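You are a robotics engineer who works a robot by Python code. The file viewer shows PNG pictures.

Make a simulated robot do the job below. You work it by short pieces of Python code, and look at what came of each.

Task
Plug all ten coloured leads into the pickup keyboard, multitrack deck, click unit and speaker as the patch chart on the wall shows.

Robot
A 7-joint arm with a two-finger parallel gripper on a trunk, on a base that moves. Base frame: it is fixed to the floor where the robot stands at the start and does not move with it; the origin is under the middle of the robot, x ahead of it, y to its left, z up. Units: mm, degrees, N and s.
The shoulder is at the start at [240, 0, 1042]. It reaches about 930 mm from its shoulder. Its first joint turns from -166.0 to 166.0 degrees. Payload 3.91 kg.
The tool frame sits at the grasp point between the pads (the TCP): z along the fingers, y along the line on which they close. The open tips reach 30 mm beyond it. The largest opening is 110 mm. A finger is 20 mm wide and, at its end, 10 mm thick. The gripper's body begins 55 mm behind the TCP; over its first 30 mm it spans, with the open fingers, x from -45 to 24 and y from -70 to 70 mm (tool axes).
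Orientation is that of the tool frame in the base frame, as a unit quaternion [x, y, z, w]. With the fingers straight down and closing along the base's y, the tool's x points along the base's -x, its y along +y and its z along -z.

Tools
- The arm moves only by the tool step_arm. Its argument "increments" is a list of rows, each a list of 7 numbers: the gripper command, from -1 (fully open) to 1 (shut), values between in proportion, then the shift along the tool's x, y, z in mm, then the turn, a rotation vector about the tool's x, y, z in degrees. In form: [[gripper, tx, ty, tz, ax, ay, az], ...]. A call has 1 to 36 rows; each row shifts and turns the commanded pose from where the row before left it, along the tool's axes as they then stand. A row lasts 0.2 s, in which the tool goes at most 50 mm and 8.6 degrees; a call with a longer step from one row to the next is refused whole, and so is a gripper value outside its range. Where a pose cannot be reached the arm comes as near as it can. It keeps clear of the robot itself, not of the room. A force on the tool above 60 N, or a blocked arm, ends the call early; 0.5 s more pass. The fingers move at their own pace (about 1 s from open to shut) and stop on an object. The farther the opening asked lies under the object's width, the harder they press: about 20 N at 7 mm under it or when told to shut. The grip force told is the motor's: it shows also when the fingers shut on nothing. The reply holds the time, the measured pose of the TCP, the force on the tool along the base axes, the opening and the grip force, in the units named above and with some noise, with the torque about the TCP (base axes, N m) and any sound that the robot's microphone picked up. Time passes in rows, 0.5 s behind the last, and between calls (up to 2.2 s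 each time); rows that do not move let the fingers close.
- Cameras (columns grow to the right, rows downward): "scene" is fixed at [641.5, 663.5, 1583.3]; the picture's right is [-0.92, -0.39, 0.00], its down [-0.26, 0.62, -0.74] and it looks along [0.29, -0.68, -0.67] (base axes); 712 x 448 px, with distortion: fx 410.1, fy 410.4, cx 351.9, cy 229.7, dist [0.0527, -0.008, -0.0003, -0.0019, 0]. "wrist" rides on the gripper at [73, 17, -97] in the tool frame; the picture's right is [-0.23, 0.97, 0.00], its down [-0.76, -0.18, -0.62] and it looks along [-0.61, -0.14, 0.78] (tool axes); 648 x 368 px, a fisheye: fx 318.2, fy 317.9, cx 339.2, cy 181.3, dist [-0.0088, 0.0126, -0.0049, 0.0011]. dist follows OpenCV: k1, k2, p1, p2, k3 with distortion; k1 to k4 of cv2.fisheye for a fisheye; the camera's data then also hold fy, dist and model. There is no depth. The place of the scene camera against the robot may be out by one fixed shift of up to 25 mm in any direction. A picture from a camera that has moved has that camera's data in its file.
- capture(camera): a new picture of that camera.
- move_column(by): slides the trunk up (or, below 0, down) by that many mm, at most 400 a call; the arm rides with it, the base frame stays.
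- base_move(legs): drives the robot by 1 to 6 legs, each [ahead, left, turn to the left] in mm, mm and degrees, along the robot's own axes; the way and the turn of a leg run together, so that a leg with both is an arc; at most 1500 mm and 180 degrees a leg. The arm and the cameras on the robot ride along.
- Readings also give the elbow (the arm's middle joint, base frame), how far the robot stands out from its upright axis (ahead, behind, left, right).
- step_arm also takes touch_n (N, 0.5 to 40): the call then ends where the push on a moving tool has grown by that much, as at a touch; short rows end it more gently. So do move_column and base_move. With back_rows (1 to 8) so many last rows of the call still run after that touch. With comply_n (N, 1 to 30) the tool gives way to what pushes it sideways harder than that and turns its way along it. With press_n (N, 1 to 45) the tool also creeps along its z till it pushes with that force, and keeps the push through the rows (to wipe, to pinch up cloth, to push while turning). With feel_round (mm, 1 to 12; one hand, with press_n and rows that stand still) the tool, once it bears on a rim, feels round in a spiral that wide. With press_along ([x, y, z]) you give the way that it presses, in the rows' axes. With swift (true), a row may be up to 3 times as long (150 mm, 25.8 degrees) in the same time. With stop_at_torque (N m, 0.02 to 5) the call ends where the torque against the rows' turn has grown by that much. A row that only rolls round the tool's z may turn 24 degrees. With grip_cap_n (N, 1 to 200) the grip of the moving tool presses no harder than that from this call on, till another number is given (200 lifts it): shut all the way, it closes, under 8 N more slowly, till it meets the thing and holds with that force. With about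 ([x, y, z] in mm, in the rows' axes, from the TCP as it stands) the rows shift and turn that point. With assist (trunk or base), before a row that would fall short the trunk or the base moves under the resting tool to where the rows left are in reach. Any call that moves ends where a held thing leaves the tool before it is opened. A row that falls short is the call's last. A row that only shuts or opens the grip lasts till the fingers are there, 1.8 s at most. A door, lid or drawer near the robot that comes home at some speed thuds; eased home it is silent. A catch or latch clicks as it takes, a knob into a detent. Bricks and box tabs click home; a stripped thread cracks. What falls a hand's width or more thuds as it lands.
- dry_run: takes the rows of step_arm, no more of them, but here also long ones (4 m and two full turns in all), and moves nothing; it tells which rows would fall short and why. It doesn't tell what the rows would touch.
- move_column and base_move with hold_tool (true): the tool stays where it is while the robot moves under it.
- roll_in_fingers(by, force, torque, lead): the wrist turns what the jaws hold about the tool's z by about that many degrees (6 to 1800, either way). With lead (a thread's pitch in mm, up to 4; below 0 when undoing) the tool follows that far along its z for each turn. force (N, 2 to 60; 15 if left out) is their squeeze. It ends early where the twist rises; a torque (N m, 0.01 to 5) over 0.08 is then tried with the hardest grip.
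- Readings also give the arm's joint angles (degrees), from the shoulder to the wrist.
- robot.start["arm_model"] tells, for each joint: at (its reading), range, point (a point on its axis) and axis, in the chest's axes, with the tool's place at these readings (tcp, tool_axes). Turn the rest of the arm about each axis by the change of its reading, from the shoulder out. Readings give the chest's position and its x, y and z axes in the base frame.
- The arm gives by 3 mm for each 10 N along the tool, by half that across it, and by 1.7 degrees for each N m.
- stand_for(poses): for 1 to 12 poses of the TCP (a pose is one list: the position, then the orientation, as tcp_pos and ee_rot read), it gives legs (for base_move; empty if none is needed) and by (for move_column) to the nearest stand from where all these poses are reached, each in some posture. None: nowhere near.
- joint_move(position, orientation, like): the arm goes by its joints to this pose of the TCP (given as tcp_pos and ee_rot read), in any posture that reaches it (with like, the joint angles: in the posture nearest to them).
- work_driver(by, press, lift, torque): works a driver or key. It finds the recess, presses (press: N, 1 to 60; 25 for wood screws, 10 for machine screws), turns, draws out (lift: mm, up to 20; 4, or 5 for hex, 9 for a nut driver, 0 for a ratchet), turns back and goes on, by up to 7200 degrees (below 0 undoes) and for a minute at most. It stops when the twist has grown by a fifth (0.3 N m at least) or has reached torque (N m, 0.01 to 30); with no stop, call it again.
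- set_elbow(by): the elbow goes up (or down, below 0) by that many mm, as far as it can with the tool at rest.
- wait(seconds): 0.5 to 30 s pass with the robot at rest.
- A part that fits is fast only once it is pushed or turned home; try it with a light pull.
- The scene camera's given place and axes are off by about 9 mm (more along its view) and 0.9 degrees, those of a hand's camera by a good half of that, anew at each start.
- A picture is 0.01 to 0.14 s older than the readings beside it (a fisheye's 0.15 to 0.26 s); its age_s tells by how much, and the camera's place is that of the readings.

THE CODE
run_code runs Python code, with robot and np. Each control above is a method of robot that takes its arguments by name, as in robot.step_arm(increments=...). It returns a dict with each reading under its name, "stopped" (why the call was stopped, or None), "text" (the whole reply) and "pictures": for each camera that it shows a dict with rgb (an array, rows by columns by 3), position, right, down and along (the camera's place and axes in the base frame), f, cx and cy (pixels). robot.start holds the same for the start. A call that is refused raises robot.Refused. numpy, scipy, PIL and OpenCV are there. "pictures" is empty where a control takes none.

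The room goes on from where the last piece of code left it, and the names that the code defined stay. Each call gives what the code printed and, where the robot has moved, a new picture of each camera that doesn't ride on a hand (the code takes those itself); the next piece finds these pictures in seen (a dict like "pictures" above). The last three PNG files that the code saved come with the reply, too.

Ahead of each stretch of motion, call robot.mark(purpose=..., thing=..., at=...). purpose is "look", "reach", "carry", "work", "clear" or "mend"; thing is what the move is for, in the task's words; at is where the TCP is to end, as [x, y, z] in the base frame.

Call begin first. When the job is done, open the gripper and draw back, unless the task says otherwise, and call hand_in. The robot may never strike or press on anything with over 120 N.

Request:
begin()

```text
The code runs in /workdir/runs/start0.
time: 0.0
tcp_pos: [508.4, -318.9, 1092.4]
ee_rot: [0.0, 1.0, -0.001, 0.0]
wrist_force: [-0.2, -0.5, -0.3]
torque: [-0.01, 0.03, 0.01]
width: 110.1
finger_force: 0.1
joint angles: [-6.0, 105.6, 61.9, 106.1, 65.7, 111.2, 71.4]
elbow: [586.0, 3.1, 1153.7]
trunk travel left (down, up): [-557.0, 126.0]
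robot x, y, heading: [2.0, 0.1, 0.2]
stands out: [653.0, 340.0, 340.0, 388.0]
chest position: [140.3, 0.3, 1041.9]
chest axes: [[1.0, 0.0, 0.0], [0.0, 1.0, 0.0], [0.0, 0.0, 1.0]]
at 0 s; pictures: scene
```

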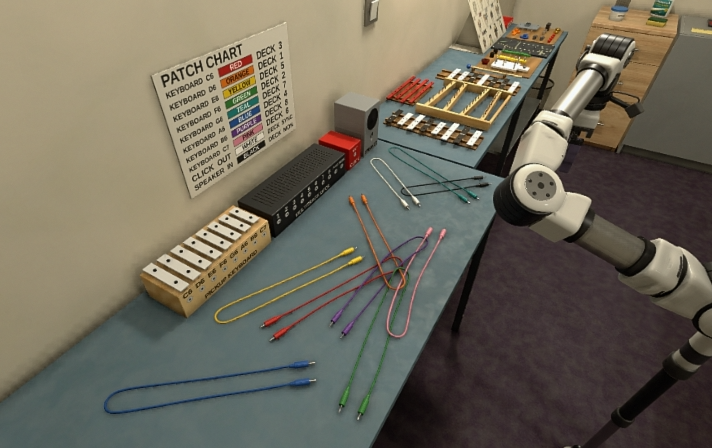

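```python
import numpy as np, json
from PIL import Image
s=robot.start
for k,v in s.items():
    if k!='pictures': print(k, v)
for k,p in s['pictures'].items():
    print(k,{a:b for a,b in p.items() if a!='rgb'})
im=Image.fromarray(s['pictures']['scene']['rgb'])
im.resize((712*3,448*3),Image.LANCZOS).save('a.png')
im.crop((140,10,320,210)).resize((180*6,200*6),Image.LANCZOS).save('b.png')
r=robot.capture(camera='wrist')
p=r['pictures']['wrist']
print({a:b for a,b in p.items() if a!='rgb'})
Image.fromarray(p['rgb']).resize((648*2,368*2),Image.LANCZOS).save('c.png')
print([m for m in dir(robot) if not m.startswith('_')])
```

```text
stopped None
text time: 0.0
tcp_pos: [508.4, -318.9, 1092.4]
ee_rot: [0.0, 1.0, -0.001, 0.0]
wrist_force: [-0.2, -0.5, -0.3]
torque: [-0.01, 0.03, 0.01]
width: 110.1
finger_force: 0.1
joint angles: [-6.0, 105.6, 61.9, 106.1, 65.7, 111.2, 71.4]
elbow: [586.0, 3.1, 1153.7]
trunk travel left (down, up): [-557.0, 126.0]
robot x, y, heading: [2.0, 0.1, 0.2]
stands out: [653.0, 340.0, 340.0, 388.0]
chest position: [140.3, 0.3, 1041.9]
chest axes: [[1.0, 0.0, 0.0], [0.0, 1.0, 0.0], [0.0, 0.0, 1.0]]
time 0.0
tcp_pos [508.4, -318.9, 1092.4]
ee_rot [0.0, 1.0, -0.001, 0.0]
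wrist_force [-0.2, -0.5, -0.3]
torque [-0.01, 0.03, 0.01]
width 110.1
finger_force 0.1
joint angles [-6.0, 105.6, 61.9, 106.1, 65.7, 111.2, 71.4]
elbow [586.0, 3.1, 1153.7]
trunk travel left (down, up) [-557.0, 126.0]
robot x, y, heading [2.0, 0.1, 0.2]
stands out [653.0, 340.0, 340.0, 388.0]
chest position [140.3, 0.3, 1041.9]
chest axes [[1.0, 0.0, 0.0], [0.0, 1.0, 0.0], [0.0, 0.0, 1.0]]
arm_model {'at': [-6.03, 105.59, 61.91, 106.12, 65.68, 111.15, 71.38], 'range': [[-164.0, 164.0], [-66.0, 124.0], [-147.0, 147.0], [2.0, 147.0], [-164.0, 164.0], [-115.0, 115.0], [-172.0, 172.0]], 'point': [[100.0, 0.0, 100.0], [100.0, 0.0, 0.0], [203.5, 10.9, 29.0], [443.7, 5.0, 112.7], [441.5, -102.1, 167.9], [368.6, -318.4, 256.3], [368.6, -318.4, 186.3]], 'axis': [[0.0, 0.0, -1.0], [0.1051, -0.9945, 0.0], [0.9579, 0.1013, 0.2687], [0.2852, -0.4434, -0.8497], [-0.2978, -0.8837, 0.3612], [0.9477, -0.3193, 0.0], [-0.0001, -0.0003, -1.0]], 'slides': [False, False, False, False, False, False, False], 'tcp': [368.6, -318.5, 51.3], 'tool_axes': [[-1.0, 0.0001, 0.0001], [0.0001, 1.0, -0.0003], [-0.0001, -0.0003, -1.0]]}
scene {'position': array([ 641.5,  663.5, 1583.3]), 'right': array([-0.9229, -0.3851,  0.    ]), 'down': array([-0.2587,  0.6199, -0.7408]), 'along': array([ 0.2853, -0.6837, -0.6717]), 'f': 410.1, 'cx': 351.9, 'cy': 229.7, 'fy': 410.4, 'dist': array([ 0.0527, -0.008 , -0.0003, -0.0019,  0.    ]), 'model': 'radial', 'age_s': 0.077}
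wrist {'position': array([ 435.5, -299.9, 1189.7]), 'right': array([ 2.269e-01,  9.739e-01, -6.000e-04]), 'down': array([ 0.762 , -0.1771,  0.6228]), 'along': array([ 0.6064, -0.1418, -0.7824]), 'f': 318.2, 'cx': 339.2, 'cy': 181.3, 'fy': 317.9, 'dist': array([-0.0088,  0.0126, -0.0049,  0.0011]), 'model': 'fisheye', 'age_s': 0.253}
{'position': array([ 435.5, -299.9, 1189.7]), 'right': array([ 2.269e-01,  9.739e-01, -6.000e-04]), 'down': array([ 0.762 , -0.1771,  0.6228]), 'along': array([ 0.6064, -0.1418, -0.7824]), 'f': 318.2, 'cx': 339.2, 'cy': 181.3, 'fy': 317.9, 'dist': array([-0.0088,  0.0126, -0.0049,  0.0011]), 'model': 'fisheye', 'age_s': 0.253}
['Refused', 'start']
at 0 s; pictures: b.png, c.png
```

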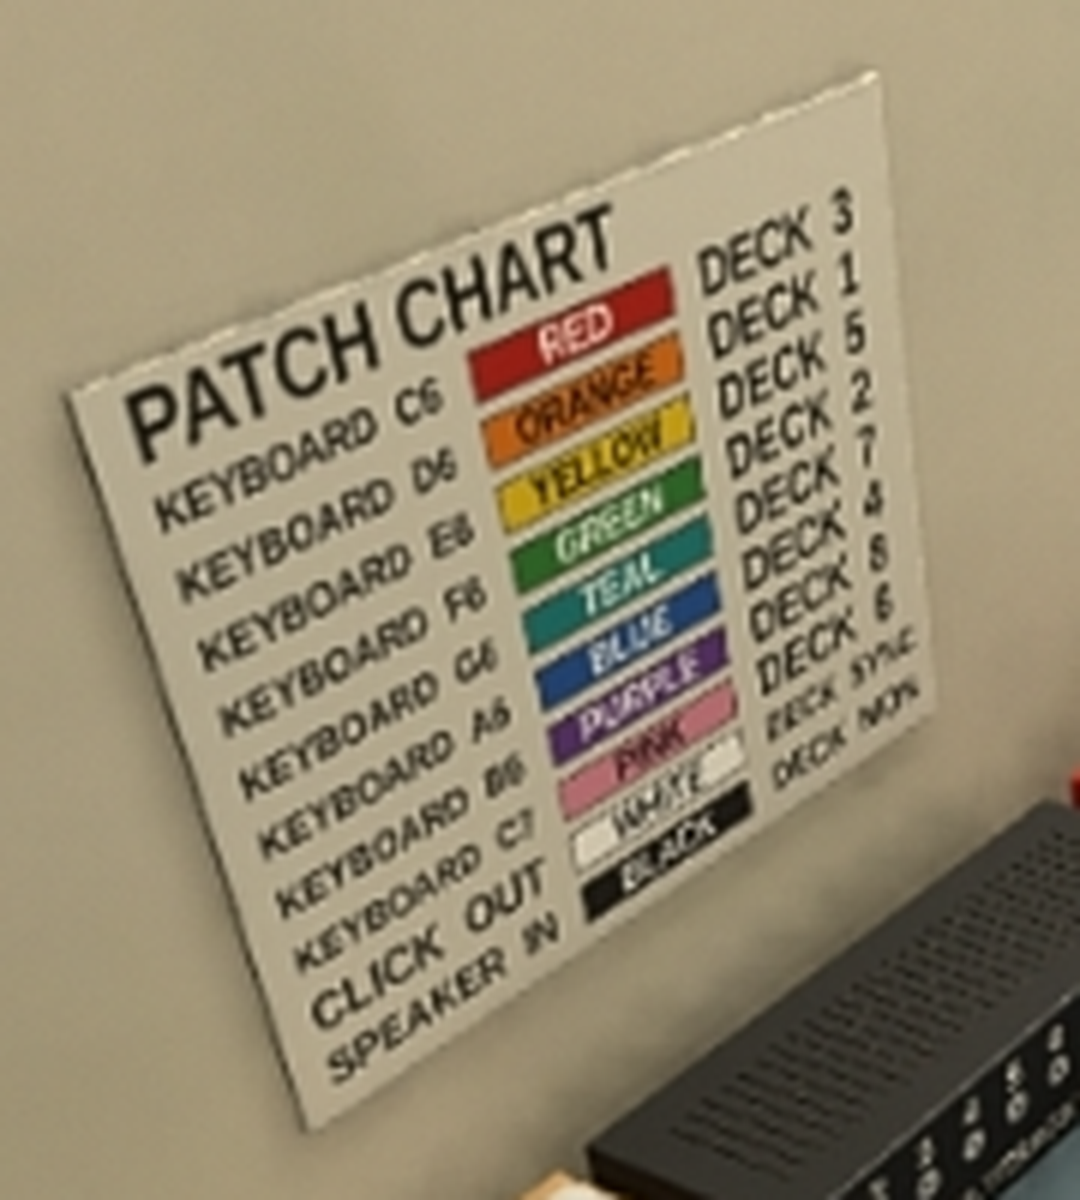

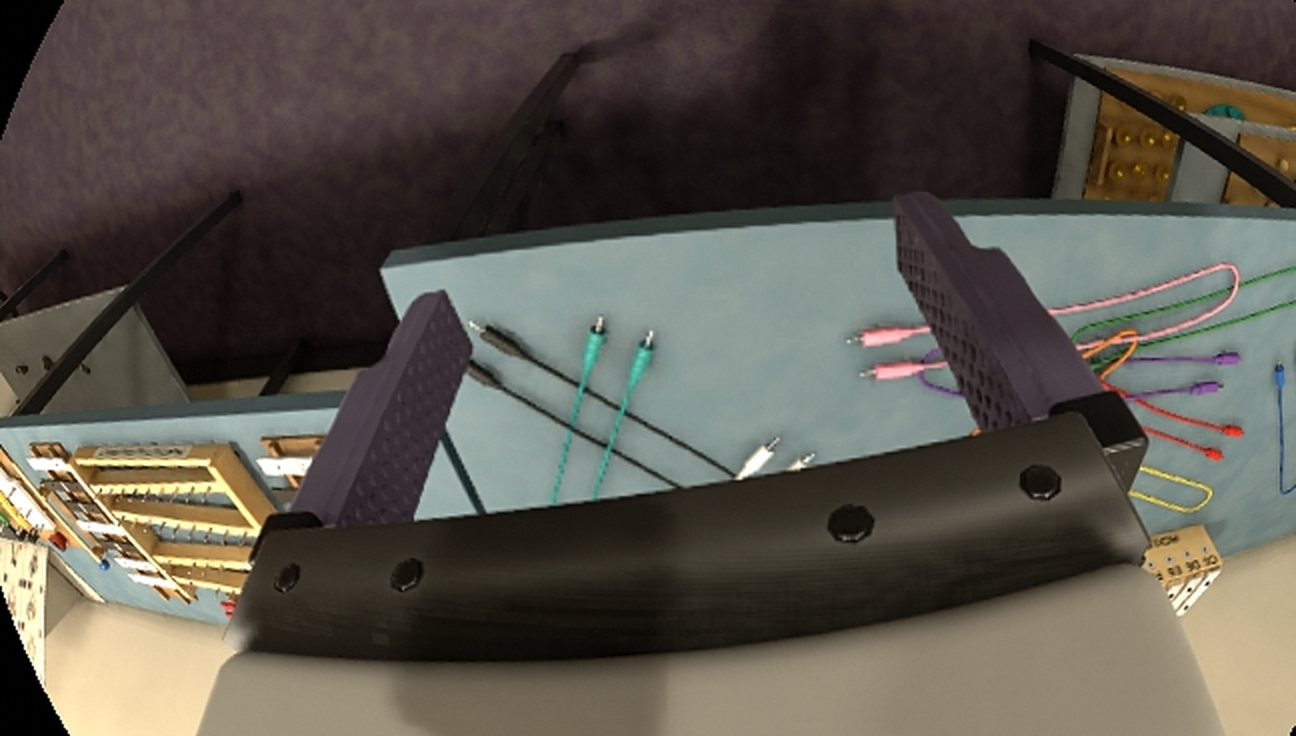

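View /workdir/runs/start0/a.png

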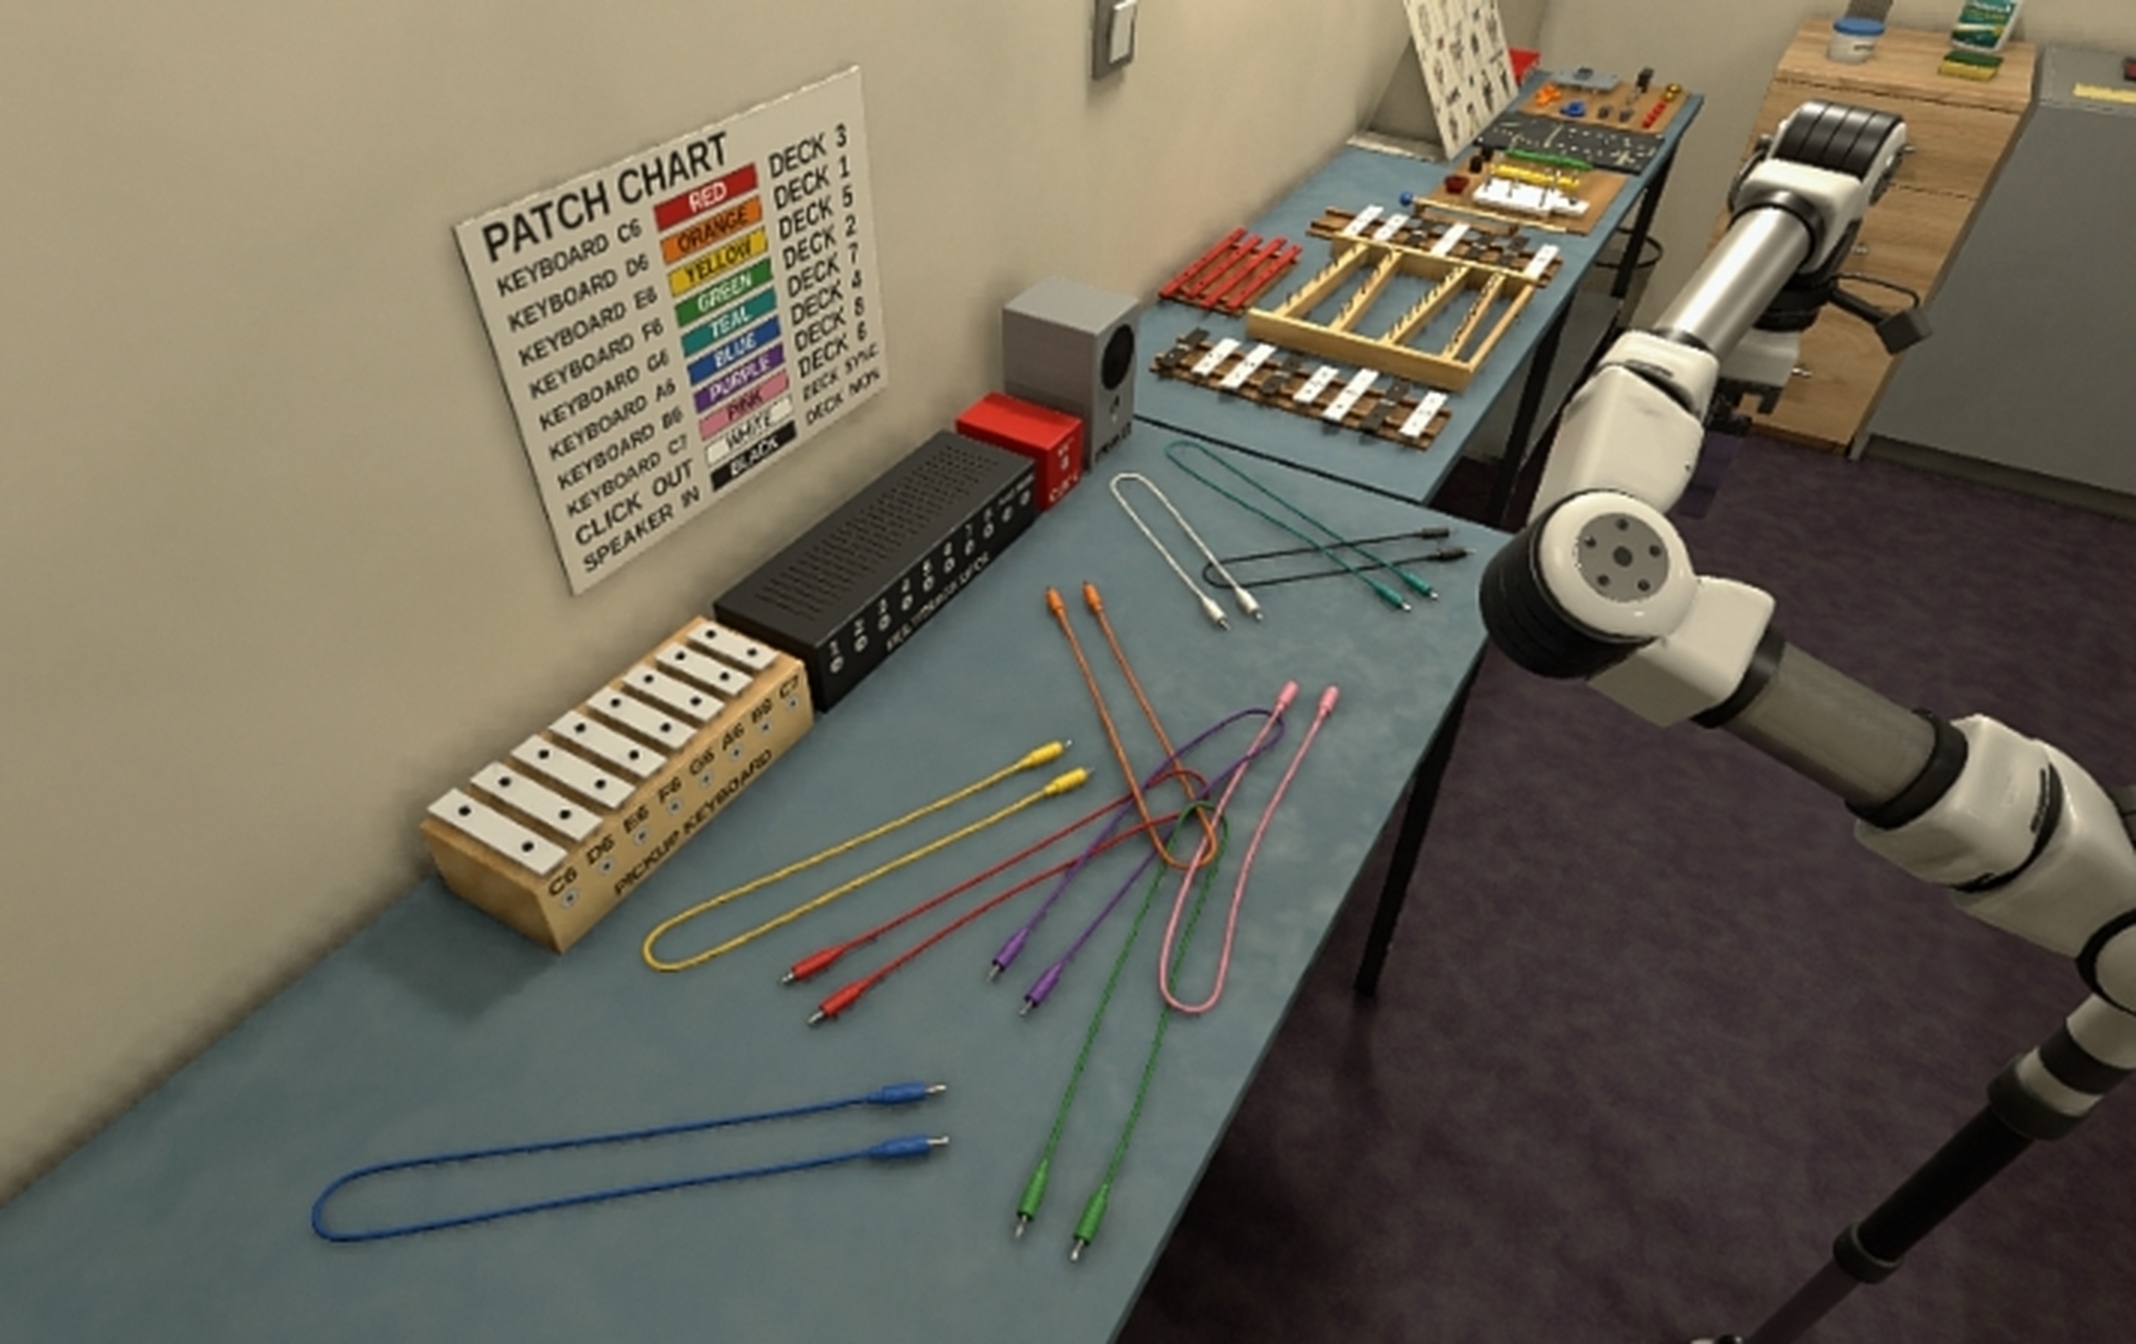

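```python
import cv2
from scipy.spatial.transform import Rotation as Rot
from scipy.optimize import least_squares
def Kof(p): return np.array([[p['f'],0,p['cx']],[0,p['fy'],p['cy']],[0,0,1.]])
def Rof(p): return np.array([p['right'],p['down'],p['along']],float).T
def ray(p,uv):
    uv=np.array(uv,float).reshape(-1,1,2)
    if p['model']=='fisheye':
        xd=(uv[:,0,0]-p['cx'])/p['f']; yd=(uv[:,0,1]-p['cy'])/p['fy']
        rd=np.hypot(xd,yd); th=rd.copy(); k=p['dist']
        for _ in range(20):
            th=rd/(1+k[0]*th**2+k[1]*th**4+k[2]*th**6+k[3]*th**8)
        s=np.sin(th)/np.maximum(rd,1e-9)
        d=np.c_[xd*s,yd*s,np.cos(th)]
    else:
        n=cv2.undistortPoints(uv,Kof(p),np.array(p['dist'],float)).reshape(-1,2)
        d=np.c_[n,np.ones(len(n))]
    d=d@Rof(p).T
    d/=np.linalg.norm(d,axis=1)[:,None]
    return d[0] if len(d)==1 else d
def proj(p,X):
    X=np.array(X,float); sh=X.shape
    c=(X.reshape(-1,3)-p['position'])@Rof(p)
    k=p['dist']
    if p['model']=='fisheye':
        r=np.hypot(c[:,0],c[:,1]); th=np.arctan2(r,c[:,2])
        td=th*(1+k[0]*th**2+k[1]*th**4+k[2]*th**6+k[3]*th**8)
        x=c[:,0]/np.maximum(r,1e-9)*td; y=c[:,1]/np.maximum(r,1e-9)*td
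    else:
        a=c[:,0]/c[:,2]; b=c[:,1]/c[:,2]; r2=a*a+b*b
        f=1+k[0]*r2+k[1]*r2**2+k[4]*r2**3
        x=a*f+2*k[2]*a*b+k[3]*(r2+2*a*a); y=b*f+k[2]*(r2+2*b*b)+2*k[3]*a*b
    return np.c_[x*p['f']+p['cx'],y*p['fy']+p['cy']].reshape(sh[:-1]+(2,))
def onz(p,uv,z):
    d=ray(p,uv); t=(z-p['position'][2])/d[...,2]
    return p['position']+d*np.array(t)[...,None]
def tri(obs):
    A=np.zeros((3,3)); b=np.zeros(3)
    for p,uv in obs:
        d=ray(p,uv); M=np.eye(3)-np.outer(d,d); A+=M; b+=M@p['position']
    X=np.linalg.solve(A,b)
    return X,[round(float(np.linalg.norm(np.cross(ray(p,uv),X-p['position']))),1) for p,uv in obs]
def cap(cam,n=1):
    ps=[robot.capture(camera=cam)['pictures'][cam] for _ in range(n)]
    p=dict(ps[-1]); p['rgb']=np.clip(np.mean([q['rgb'].astype(float) for q in ps],0)+.5,0,255).astype(np.uint8)
    for k in ['position','right','down','along']:
        p[k]=np.mean([q[k] for q in ps],0)
    return p
def crop(p,box,sc,name,grid=0):
    x0,y0,x1,y1=box
    im=np.array(Image.fromarray(p['rgb']).crop(box).resize(((x1-x0)*sc,(y1-y0)*sc),Image.BICUBIC))
    if grid:
        for x in range((x0//grid+1)*grid,x1,grid):
            X=int((x-x0+.5)*sc); cv2.line(im,(X,0),(X,8),(255,255,0),1); cv2.putText(im,str(x),(X-12,20),0,.4,(255,255,0),1)
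        for y in range((y0//grid+1)*grid,y1,grid):
            Y=int((y-y0+.5)*sc); cv2.line(im,(0,Y),(8,Y),(255,255,0),1); cv2.putText(im,str(y),(10,Y+4),0,.4,(255,255,0),1)
    Image.fromarray(im).save(name)
np.set_printoptions(precision=2,suppress=True,linewidth=160)
S0=cap('scene',8); W0=cap('wrist',8)
f3=lambda u,v:((u+.5)/3-.5,(v+.5)/3-.5)
f2=lambda u,v:((u+.5)/2-.5,(v+.5)/2-.5)
pairs={'pinkA':((1288,692),(893,372)),'pinkB':((1328,700),(882,336)),
'tealtipA':((1408,608),(650,335)),'tealtipB':((1436,597),(601,320)),
'whitetipB':((1260,617),(777,440)),'whitetipA':((1226,626),(813,456)),
'blackB':((1452,554),(497,338)),'redA':((815,963),(1213,454)),'redB':((842,998),(1233,431)),'purpA':((1008,953),(1207,388)),'purpB':((1042,988),(1228,358)),
'pinkloop':((1190,1012),(1236,272)),'yloop':((650,960),(1211,493))}
for k,(a,b) in pairs.items():
    print(k,*tri([(S0,f3(*a)),(W0,f2(*b))]))
crop(S0,(130,80,390,320),5,'a.png',20)
crop(S0,(330,140,500,350),6,'b.png',20)
```

```text
pinkA [ 771.4  -203.55  813.15] [2.7, 2.7]
pinkB [ 735.36 -210.82  810.04] [3.2, 3.2]
tealtipA [ 694.65 -381.17  808.45] [5.0, 5.0]
tealtipB [ 672.63 -412.02  807.96] [6.0, 6.0]
whitetipB [ 826.16 -304.8   810.86] [2.9, 2.9]
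whitetipA [ 852.86 -276.09  812.33] [2.7, 2.7]
blackB [ 669.82 -494.72  807.59] [6.0, 6.0]
redA [1016.78  228.79  810.32] [2.8, 2.8]
redB [982.42 247.84 810.62] [3.0, 3.0]
purpA [889.14 163.98 810.  ] [0.9, 0.9]
purpB [853.15 182.22 809.22] [1.2, 1.2]
pinkloop [746.8  156.5  804.81] [1.1, 1.1]
yloop [1125.57  276.44  807.51] [10.0, 10.0]
at 0 s; pictures: a.png, b.png
```

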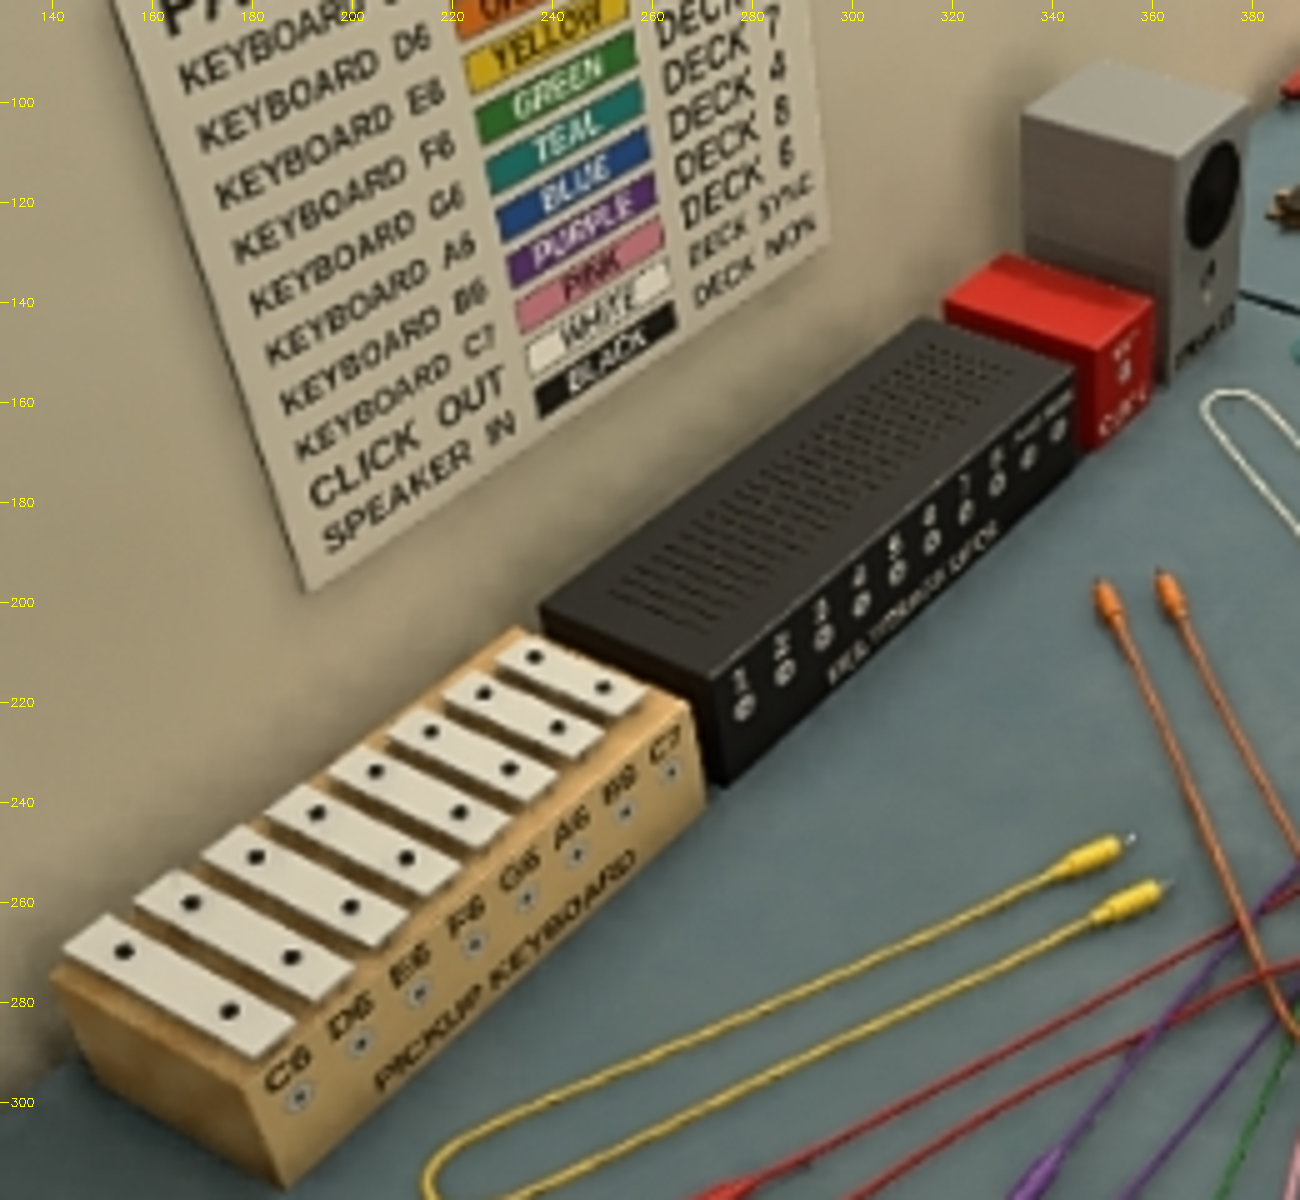

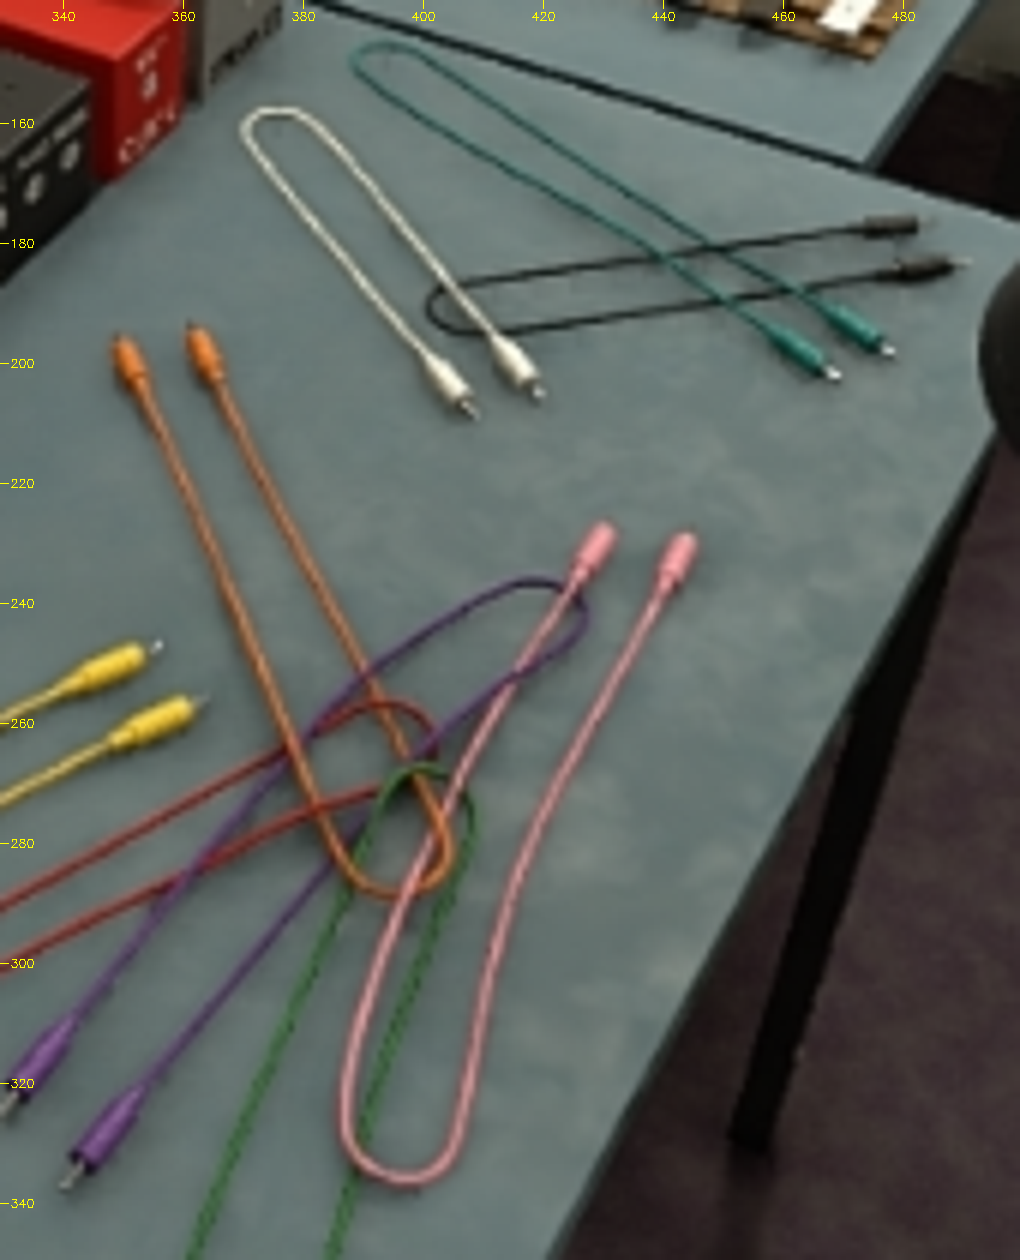

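```python
def topdown(p,z,xr,yr,sc,name=None,grid=100):
    xs=np.arange(xr[1],xr[0],-1/sc); ys=np.arange(yr[1],yr[0],-1/sc)
    X,Y=np.meshgrid(xs,ys,indexing='ij')
    uv=proj(p,np.stack([X,Y,np.full_like(X,z)],-1)).astype(np.float32)
    im=cv2.remap(p['rgb'],uv[...,0],uv[...,1],cv2.INTER_CUBIC)
    raw=im.copy()
    if grid:
        for x in np.arange(np.ceil(xr[0]/grid)*grid,xr[1],grid):
            r=int((xr[1]-x)*sc); cv2.line(im,(0,r),(12,r),(255,255,0),1); cv2.putText(im,str(int(x)),(14,r+4),0,.45,(255,255,0),1)
            for y in np.arange(np.ceil(yr[0]/grid)*grid,yr[1],grid):
                cv2.drawMarker(im,(int((yr[1]-y)*sc),r),(255,255,255),0,5,1)
        for y in np.arange(np.ceil(yr[0]/grid)*grid,yr[1],grid):
            c=int((yr[1]-y)*sc); cv2.line(im,(c,0),(c,12),(255,255,0),1); cv2.putText(im,str(int(y)),(c-14,26),0,.45,(255,255,0),1)
    if name: Image.fromarray(im).save(name)
    return raw
topdown(S0,807,(560,1400),(-620,700),1.1,'a.png')
g=lambda u,v:(130+(u+.5)/5-.5,80+(v+.5)/5-.5)
for n,uv in dict(kbL=(287,1190),kbR=(707,800),dkL=(727,787),dkR=(1077,465),ckL=(1088,452),ckR=(1150,393),spL=(1163,388),spR=(1233,320)).items():
    print(n,onz(S0,g(*uv),803))
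def onx(p,uv,x):
    d=ray(p,uv); t=(x-p['position'][0])/d[...,0]
    return p['position']+d*np.array(t)[...,None]
socks=dict(C6=(299,1097),D6=(360,1043),E6=(419,992),F6=(474,943),G6=(527,897),A6=(577,853),B6=(626,811),C7=(671,771),d1=(743,708),d2=(784,672),d3=(823,637),d4=(861,603),d5=(897,571),d6=(932,541),d7=(965,511),d8=(997,483),SYNC=(1028,456),MON=(1058,430),OUT=(1125,372),IN=(1208,292))
x0=onz(S0,g(287,1190),803)[0]
for n,uv in socks.items(): print(n,onx(S0,g(*uv),x0))
```

```text
kbL [1203.68  287.25  803.  ]
kbR [1162.69   -7.62  803.  ]
dkL [1157.94  -20.91  803.  ]
dkR [1103.47 -383.82  803.  ]
ckL [1102.71 -400.78  803.  ]
ckR [1091.32 -484.63  803.  ]
spL [1085.29 -494.13  803.  ]
spR [1071.63 -599.44  803.  ]
C6 [1203.68  263.69  842.35]
D6 [1203.68  223.95  835.5 ]
E6 [1203.68  182.88  827.71]
F6 [1203.68  141.51  820.68]
G6 [1203.68   99.04  812.7 ]
A6 [1203.68   56.05  804.97]
B6 [1203.68   11.18  796.16]
C7 [1203.68  -33.09  788.39]
d1 [1203.68 -110.02  774.13]
d2 [1203.68 -157.72  765.35]
d3 [1203.68 -206.11  756.98]
d4 [1203.68 -256.23  748.21]
d5 [1203.68 -306.64  739.21]
d6 [1203.68 -358.55  729.01]
d7 [1203.68 -410.66  720.19]
d8 [1203.68 -464.09  710.2 ]
SYNC [1203.68 -518.93  699.82]
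MON [1203.68 -575.14  689.04]
OUT [1203.68 -713.36  662.42]
IN [1203.68 -912.94  632.44]
at 0 s; pictures: a.png
```

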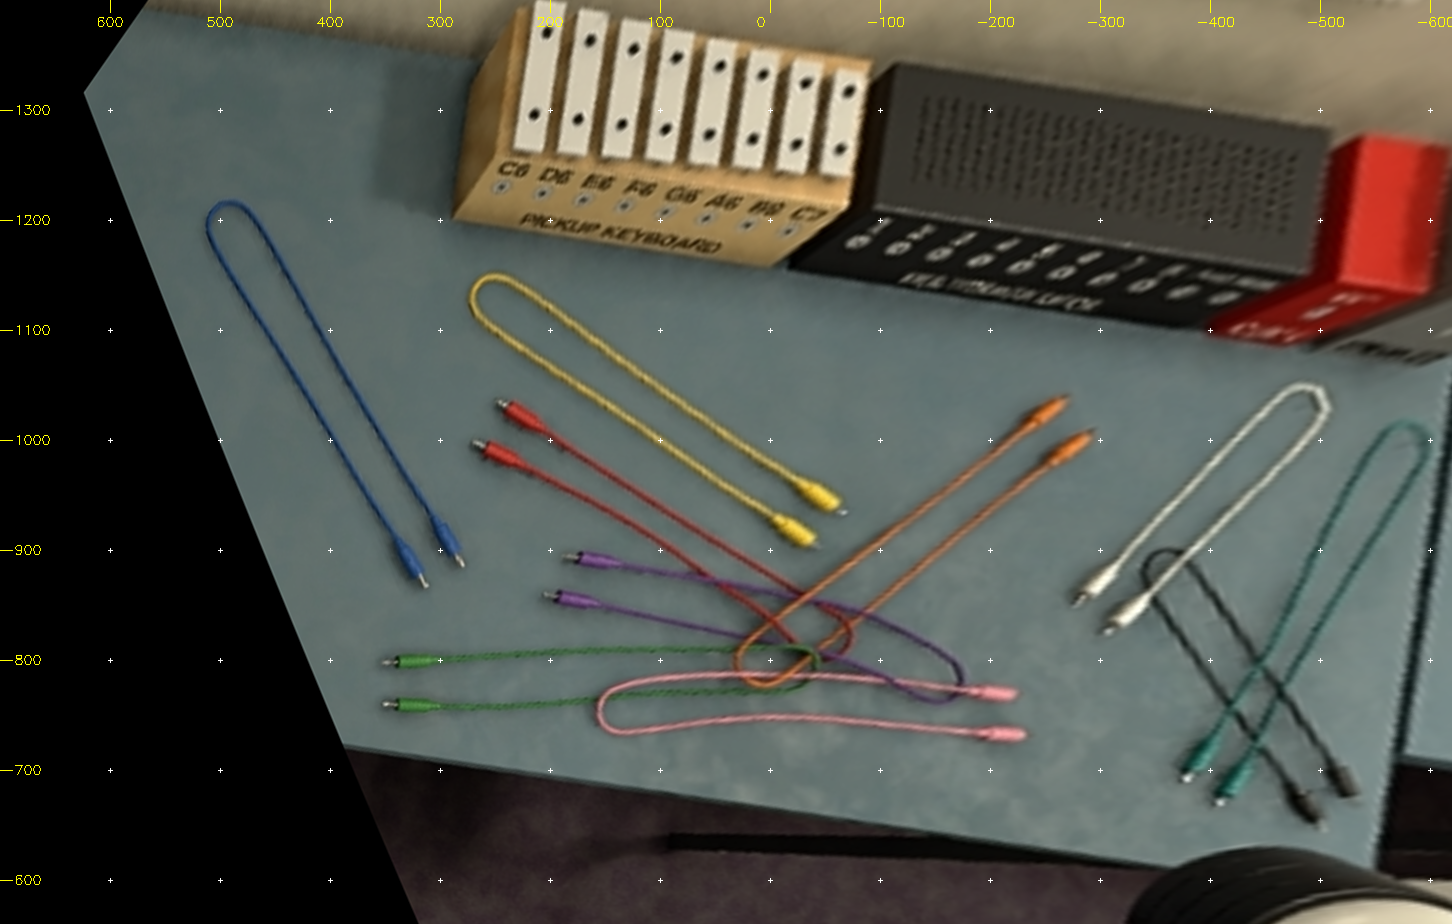

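```python
import time
A0=np.radians(-8.47)
N=np.array([np.cos(A0),np.sin(A0),0]); T=np.array([-np.sin(A0),np.cos(A0),0]); Z=np.array([0,0,1.])
def uvz(X): return np.array([np.dot(X,N),np.dot(X,T),X[2]])
def xyz(u,v,z): return u*N+v*T+z*Z
def onplane(p,uv,n,c):
    d=ray(p,uv); t=(c-np.dot(p['position'],n))/(d@n)
    return p['position']+d*np.array(t)[...,None]
UF=uvz(onz(S0,g(287,1190),803))[0]; print(UF)
for n,uv in socks.items(): print(n,uvz(onplane(S0,g(*uv),N,UF)))
for n,uv in dict(kbtop=(243,1075),dktop=(712,680),cktop=(1095,345),sptop=(1175,157)).items(): print(n,uvz(onplane(S0,g(*uv),N,UF)))
print('wall',uvz(onz(S0,f3(200,1050),803)),'edge',uvz(onz(S0,f3(1200,1140),803)),uvz(onz(S0,f3(1490,640),803)))
S0=cap('scene',24)
def planeview(p,o,a,b,w,h,sc,name=None,interp=cv2.INTER_CUBIC):
    i,j=np.meshgrid(np.arange(int(w*sc))/sc,np.arange(int(h*sc))/sc)
    P=o+i[...,None]*a+j[...,None]*b
    uv=proj(p,P).astype(np.float32)
    im=cv2.remap(p['rgb'],uv[...,0],uv[...,1],interp)
    if name: Image.fromarray(im).save(name)
    return im
planeview(S0,xyz(1282,330,1330),-T,-Z,620,420,2,'a.png',cv2.INTER_LANCZOS4)
planeview(S0,xyz(UF,480,990),-T,-Z,950,200,1.6,'b.png',cv2.INTER_LANCZOS4)
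R0=Rot.from_quat(s['ee_rot']).as_matrix(); P0=np.array(s['tcp_pos'])
a=planeview(W0,P0+R0@np.array([-30,55,-40]),R0[:,0],R0[:,2],60,80,8)
b=planeview(W0,P0+R0@np.array([-30,-55,-40]),R0[:,0],R0[:,2],60,80,8)
Image.fromarray(np.hstack([a,b])).save('c.png')
```

```text
1148.2454333900778
C6 [1148.25  439.87  846.53]
D6 [1148.25  404.08  846.73]
E6 [1148.25  367.81  846.24]
F6 [1148.25  331.97  846.54]
G6 [1148.25  295.88  846.12]
A6 [1148.25  260.06  846.03]
B6 [1148.25  223.42  845.24]
C7 [1148.25  187.99  845.33]
d1 [1148.25  128.06  844.8 ]
d2 [1148.25   91.91  844.54]
d3 [1148.25   55.99  844.75]
d4 [1148.25   19.58  844.88]
d5 [1148.25  -16.27  844.85]
d6 [1148.25  -52.41  844.02]
d7 [1148.25  -87.9   844.41]
d8 [1148.25 -123.51  844.  ]
SYNC [1148.25 -159.26  843.48]
MON [1148.25 -195.09  842.85]
OUT [1148.25 -279.87  841.27]
IN [1148.25 -394.57  845.69]
kbtop [1148.25  458.58  882.04]
dktop [1148.25  147.47  878.89]
cktop [1148.25 -241.53  881.77]
sptop [1148.25 -342.42  969.05]
wall [1299.91  643.52  803.  ] edge [667.51 348.05 803.  ] [ 654.42 -269.04  803.  ]
at 0 s; pictures: a.png, b.png, c.png
```

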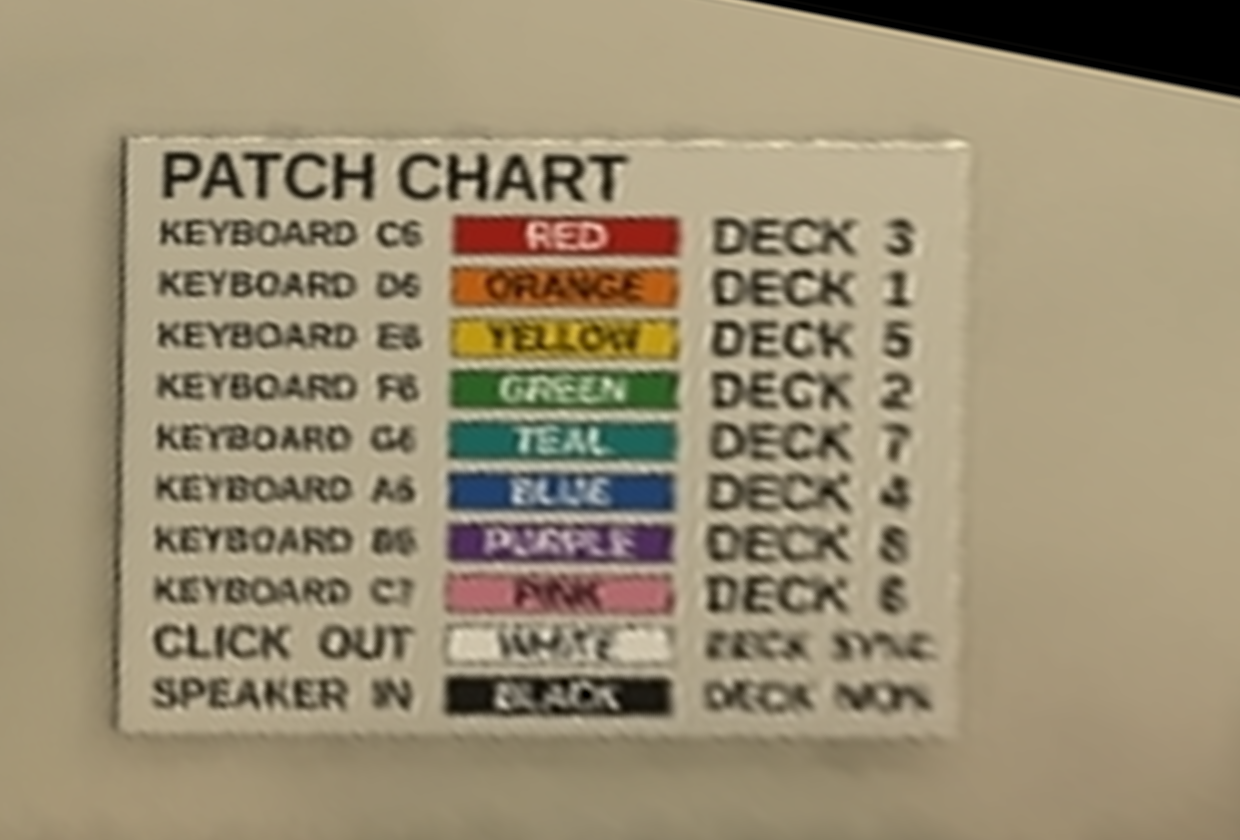

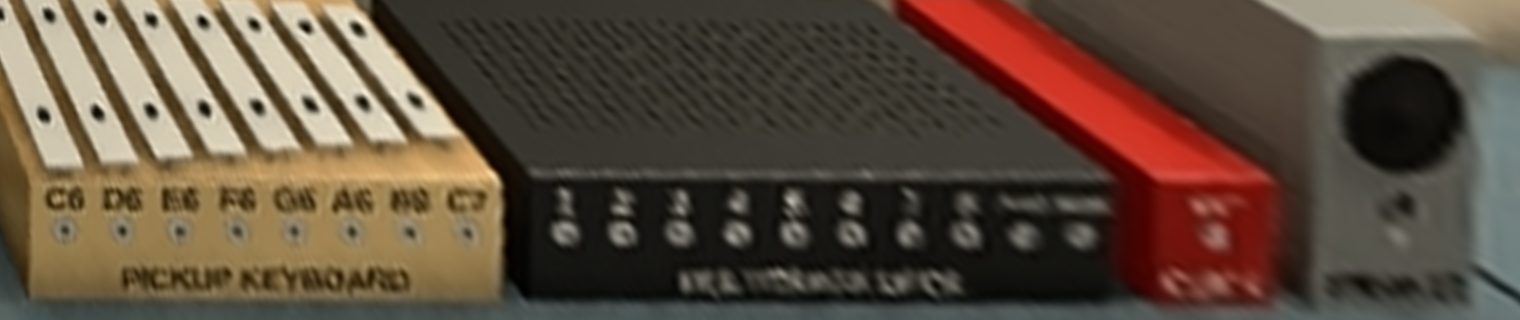

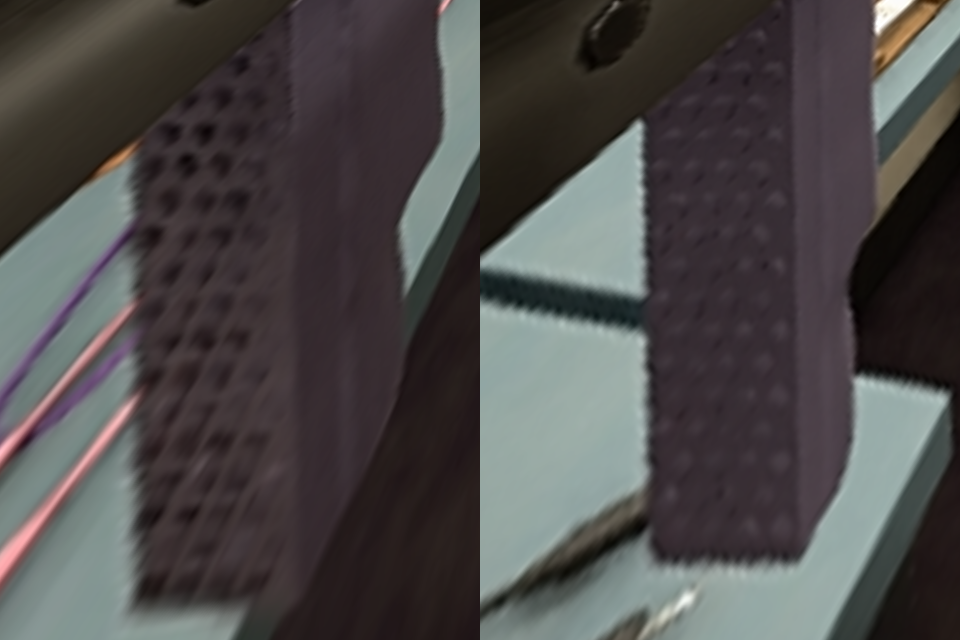

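```python
AM=s['arm_model']; Q0=np.array(AM['at']); RNG=np.array(AM['range']); PT=np.array(AM['point']); AX=np.array(AM['axis']); AX/=np.linalg.norm(AX,axis=1)[:,None]
TCP0=np.array(AM['tcp']); TA0=np.array(AM['tool_axes']).T
def fk(q,full=False):
    R=np.eye(3); t=np.zeros(3); pts=[]; axs=[]
    for i in range(7):
        pts.append(R@PT[i]+t); axs.append(R@AX[i])
        Ri=Rot.from_rotvec(AX[i]*np.radians(q[i]-Q0[i])).as_matrix()
        t=R@(PT[i]-Ri@PT[i])+t; R=R@Ri
    if full: return R@TCP0+t,R@TA0,np.array(pts),np.array(axs)
    return R@TCP0+t,R@TA0
def Rtool(head,tilt):
    # head: direction in which the plug points, deg, in the bench frame (0 = toward the wall)
    a=np.radians(head); th=np.radians(tilt)
    f=np.cos(a)*N+np.sin(a)*T
    z=np.sin(th)*f-np.cos(th)*Z; x=-np.cos(th)*f-np.sin(th)*Z
    return np.array([x,np.cross(z,x),z]).T
def ik(P,R,q0,chest,Rc,iters=150):
    p=Rc.T@(P-chest); Rr=Rc.T@R; q=np.array(q0,float)
    mid=RNG.mean(1); half=(RNG[:,1]-RNG[:,0])/2
    for it in range(iters):
        t,Rt,pts,axs=fk(q,True)
        e=np.r_[(p-t)/300,Rot.from_matrix(Rr@Rt.T).as_rotvec()]
        if np.linalg.norm(e)<1e-4: break
        J=np.vstack([np.cross(axs,t-pts).T/300,axs.T])
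        w=1-np.clip(np.abs(q-mid)/half,0,.99)**8
        Jw=J*w
        dq=w*(Jw.T@np.linalg.solve(Jw@Jw.T+1e-4*np.eye(6),e))
        dq=np.degrees(dq); dq*=min(1,10/np.abs(dq).max())
        q=np.clip(q+dq,RNG[:,0],RNG[:,1])
    return q,np.linalg.norm(e[:3])*300,np.degrees(np.linalg.norm(e[3:]))
for j4 in [2,30,60,90,120,147]:
    q=Q0.copy(); q[3]=j4; _,_,pts,_=fk(q,True); print(j4,np.linalg.norm(pts[5]-pts[1]))
Rc=np.array([N,T,Z]).T
PL=dict(blueA=(837,458,-143),redA=(980,376,66),yelA=(946,95,-115),purB=(820,302,93),greenB=(703,433,100),pinkB=(756,-105,-85),orA=(1053,-98,-45),whA=(902,-162,143),tealB=(744,-314,158),blkA=(761,-415,-135),C6=(1130,440,0),d4=(1130,20,0),IN=(1130,-395,0))
rng=np.random.default_rng(0)
for bu,bz in [(270,1130)]:
  chest=xyz(bu+140,25,bz)
  for n,(u,v,h) in PL.items():
    R=Rtool(h,22); P=xyz(u,v,845 if h==0 else 810)-25*R[:,2]
    sols=[]
    for k in range(8):
        q,ep,er=ik(P,R,Q0+ (rng.normal(size=7)*[30,10,30,20,40,20,90] if k else 0),chest,Rc)
        if ep<1 and er<.5: sols.append(q)
    print(n,len(sols)); 
    for q in sols[:3]: print('   ',q.round(0))
```

```text
2 721.1447694944798
30 713.7452148711006
60 658.8264595112115
90 559.0097697149403
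120 421.0974879489107
147 272.12880024252166
blueA 2
    [-85.  70.  77.  68. 106. 115. -20.]
    [-85.  74.  84.  68.  99. 110. -21.]
redA 8
    [-81.  59.  79.  98. 141.  98. 108.]
    [-70.  40.  53.  98. 163. 108. 127.]
    [ -24.   29.  -10.   98. -163.  107.  156.]
yelA 2
    [-69.  82.  99. 102.  78.  80. -96.]
    [-70.  70.  90. 102.  88.  92. -97.]
purB 8
    [-99.  69.  98. 127. 131. 108.  62.]
    [-89. 103. 116. 127. 112.  77.  44.]
    [-79. 118. 128. 127. 106.  61.  38.]
greenB 8
    [-124.   60.   92.  124.  140.  106.   88.]
    [-124.   52.   88.  124.  146.  111.   95.]
    [ -12.   18.  -50.  124. -150.  114.  161.]
pinkB 0
orA 8
    [-47.  67.  88. 104. 116.  76. 169.]
    [-46.  61.  83. 104. 121.  81. 172.]
    [-46.  61.  83. 104. 121.  81. 172.]
whA 7
    [-22.  77.  94.  97.  89. 105. -40.]
    [-21.  85. 101.  97.  82.  97. -39.]
    [-22.  68.  86.  97.  98. 114. -39.]
tealB 5
    [ -4.  74.  94. 104.  85.  95. -80.]
    [ -3.  57.  79. 104.  99. 112. -79.]
    [ -2.  55.  77. 104. 100. 114. -79.]
blkA 2
    [  -3.   76.   94.  103.   92.   71. -144.]
    [  20.  120.  140.  103.   26.   27. -111.]
C6 0
d4 8
    [-45.  61.  72.  95. 133.  91. 141.]
    [-33.  45.  48.  95. 152. 102. 156.]
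    [-47.  84.  95.  95. 113.  71. 128.]
IN 8
    [ 14.  77.  75.  50. 129.  82. 117.]
    [ 13.  87.  98.  50. 108.  73. 112.]
    [ 17.  70.  58.  50. 145.  87. 123.]
at 0 s; pictures: none, as the robot has not moved
```

```python
def ikm(P,R,q0,chest,Rc,iters=200):
    # IK with null-space centring
    p=Rc.T@(P-chest); Rr=Rc.T@R; q=np.array(q0,float)
    mid=RNG.mean(1); half=(RNG[:,1]-RNG[:,0])/2
    for it in range(iters):
        t,Rt,pts,axs=fk(q,True)
        e=np.r_[(p-t)/300,Rot.from_matrix(Rr@Rt.T).as_rotvec()]
        J=np.vstack([np.cross(axs,t-pts).T/300,axs.T])
        Jp=J.T@np.linalg.inv(J@J.T+1e-4*np.eye(6))
        x=(q-mid)/half
        dq=Jp@e+((np.eye(7)-Jp@J)@(-0.15*x**7) if it<iters-15 else 0)
        dq=np.degrees(dq); dq*=min(1,10/np.abs(dq).max())
        q=np.clip(q+dq,RNG[:,0],RNG[:,1])
    return q,np.linalg.norm(e[:3])*300,np.degrees(np.linalg.norm(e[3:])),uvz(chest+Rc@pts[3])
def follow(q,poses,chest,n=8):
    for (a,b) in zip(poses[:-1],poses[1:]):
        for k in range(1,n+1):
            c=np.array(a)+(np.array(b)-np.array(a))*k/n
            R=Rtool(c[3],20); P=xyz(*c[:3])-25*R[:,2]
            q,ep,er,el=ikm(P,R,q,chest,Rc,30 if k<n else 60)
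    return q,ep,er,el
PL['blueB']=(859,426,-143);PL['pinkA']=(792,-93,-85)
for name,qs in [('right',[45,85,-95,95,65,-72,50]),('left',[-45,85,95,95,-65,-72,-50])]:
  for bu,bv,bz in [(250,25,1150)]:
    chest=xyz(bu+140,bv,bz)
    R=Rtool(0,20); qh,ep,er,el=ikm(xyz(1130,20,845)-25*R[:,2],R,qs,chest,Rc)
    print(name,bu,qh.round(),ep,er,el)
    for n,(u,v,h) in PL.items():
        q,ep,er,el=follow(qh,[(1130,20,845,0),(u,v,845 if h==0 else 810,h)],chest)
        print('  ',n,q.round(),round(ep,1),round(er,1),el.round())
```

```text
right 250 [ 45.  78. -90.  88.  64. -75.  45.] 1.75347205971165e-13 2.7370180797133336e-14 [ 763.68 -198.94 1073.84]
   blueA [ -39.  114. -147.   72.  164.  -62.  172.] 130.3 40.8 [ 743.  253. 1271.]
   redA [ 16.  72. -91.  92.  68. -70.  11.] 0.0 0.0 [ 828.  -37. 1037.]
   yelA [  35.   70.  -91.   98.   69. -112.  172.] 0.0 6.0 [ 787. -140. 1027.]
   purB [  34.   72. -100.  123.   70.  -71.   -3.] 0.0 0.0 [ 791. -137. 1030.]
   greenB [   8.   71. -100.  120.   64.  -72.   14.] 0.0 0.0 [ 831.   12. 1029.]
   pinkB [  84.   84. -115.  144.   56.  -98.  148.] 0.0 0.0 [ 560. -326. 1099.]
   orA [ 58.  80. -99.  98.  58. -82.  90.] 0.0 0.0 [ 709. -254. 1079.]
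   whA [  73.   85. -103.   94.  101.  -88. -123.] 0.0 0.0 [ 626. -307. 1108.]
   tealB [  98.   90. -108.  102.   95.  -90. -155.] 0.0 0.0 [ 473. -336. 1138.]
   blkA [  99.   86. -105.   99.   70.  -91.  138.] 0.0 0.0 [ 468. -335. 1118.]
   C6 [-17.  80. -83.  38.  62. -75.  58.] 0.0 0.0 [ 818.  165. 1092.]
   d4 [ 45.  78. -90.  88.  64. -75.  45.] 0.0 0.0 [ 764. -199. 1073.]
   IN [ 54.  78. -76.  36.  79. -69. -21.] 0.0 0.0 [ 724. -243. 1083.]
   blueB [ -34.  114. -147.   73.  162.  -62.  172.] 114.6 37.4 [ 762.  231. 1269.]
   pinkA [  77.   84. -112.  138.   59.  -97.  149.] 0.0 0.0 [ 600. -316. 1102.]
left 250 [-44.  78.  90.  88. -64. -75. -46.] 2.6213153241907206e-13 3.817568731213922e-14 [ 767.67  244.18 1074.39]
   blueA [-82.  85. 103.  66. -98. -95. 160.] 0.0 0.0 [ 573.  375. 1110.]
   redA [-79.  79.  97.  92. -58. -81. -84.] 0.0 0.0 [ 594.  363. 1075.]
   yelA [-67.  78.  98.  98. -97. -82.  84.] 0.0 0.0 [ 662.  334. 1071.]
   purB [ -92.   86.  108.  123.  -61.  -89. -128.] 0.0 0.0 [ 512.  384. 1114.]
   greenB [-115.   86.  108.  120.  -58.  -83. -110.] 0.0 0.0 [ 366.  363. 1115.]
   pinkB [-66.  74. 112. 144. -65. -71.   5.] 0.0 0.0 [ 660.  324. 1036.]
   orA [-43.  72.  92.  98. -68. -71. -10.] 0.0 0.0 [ 763.  233. 1035.]
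   whA [  -7.   41.   50.   96.  -36. -115. -172.] 85.4 35.5 [744.  32. 892.]
   tealB [ 102.   63.  -86.  102.   71. -115. -158.] 11.7 3.3 [ 461. -295.  983.]
   blkA [ -2.  73.  94.  99. -85. -74.  39.] 0.0 0.0 [ 834.    2. 1040.]
   C6 [-55.  78.  77.  38. -79. -69.  20.] 0.0 0.0 [ 720.  295. 1082.]
   d4 [-44.  78.  90.  88. -64. -75. -46.] 0.0 0.0 [ 768.  244. 1073.]
   IN [ 19.  80.  83.  36. -62. -75. -57.] 0.0 0.0 [ 815. -123. 1093.]
   blueB [-80.  85. 103.  69. -98. -95. 155.] 0.0 0.0 [ 585.  372. 1110.]
   pinkA [-66.  73. 108. 138. -69. -71.  11.] 0.0 0.0 [ 659.  324. 1036.]
at 0 s; pictures: none, as the robot has not moved
```

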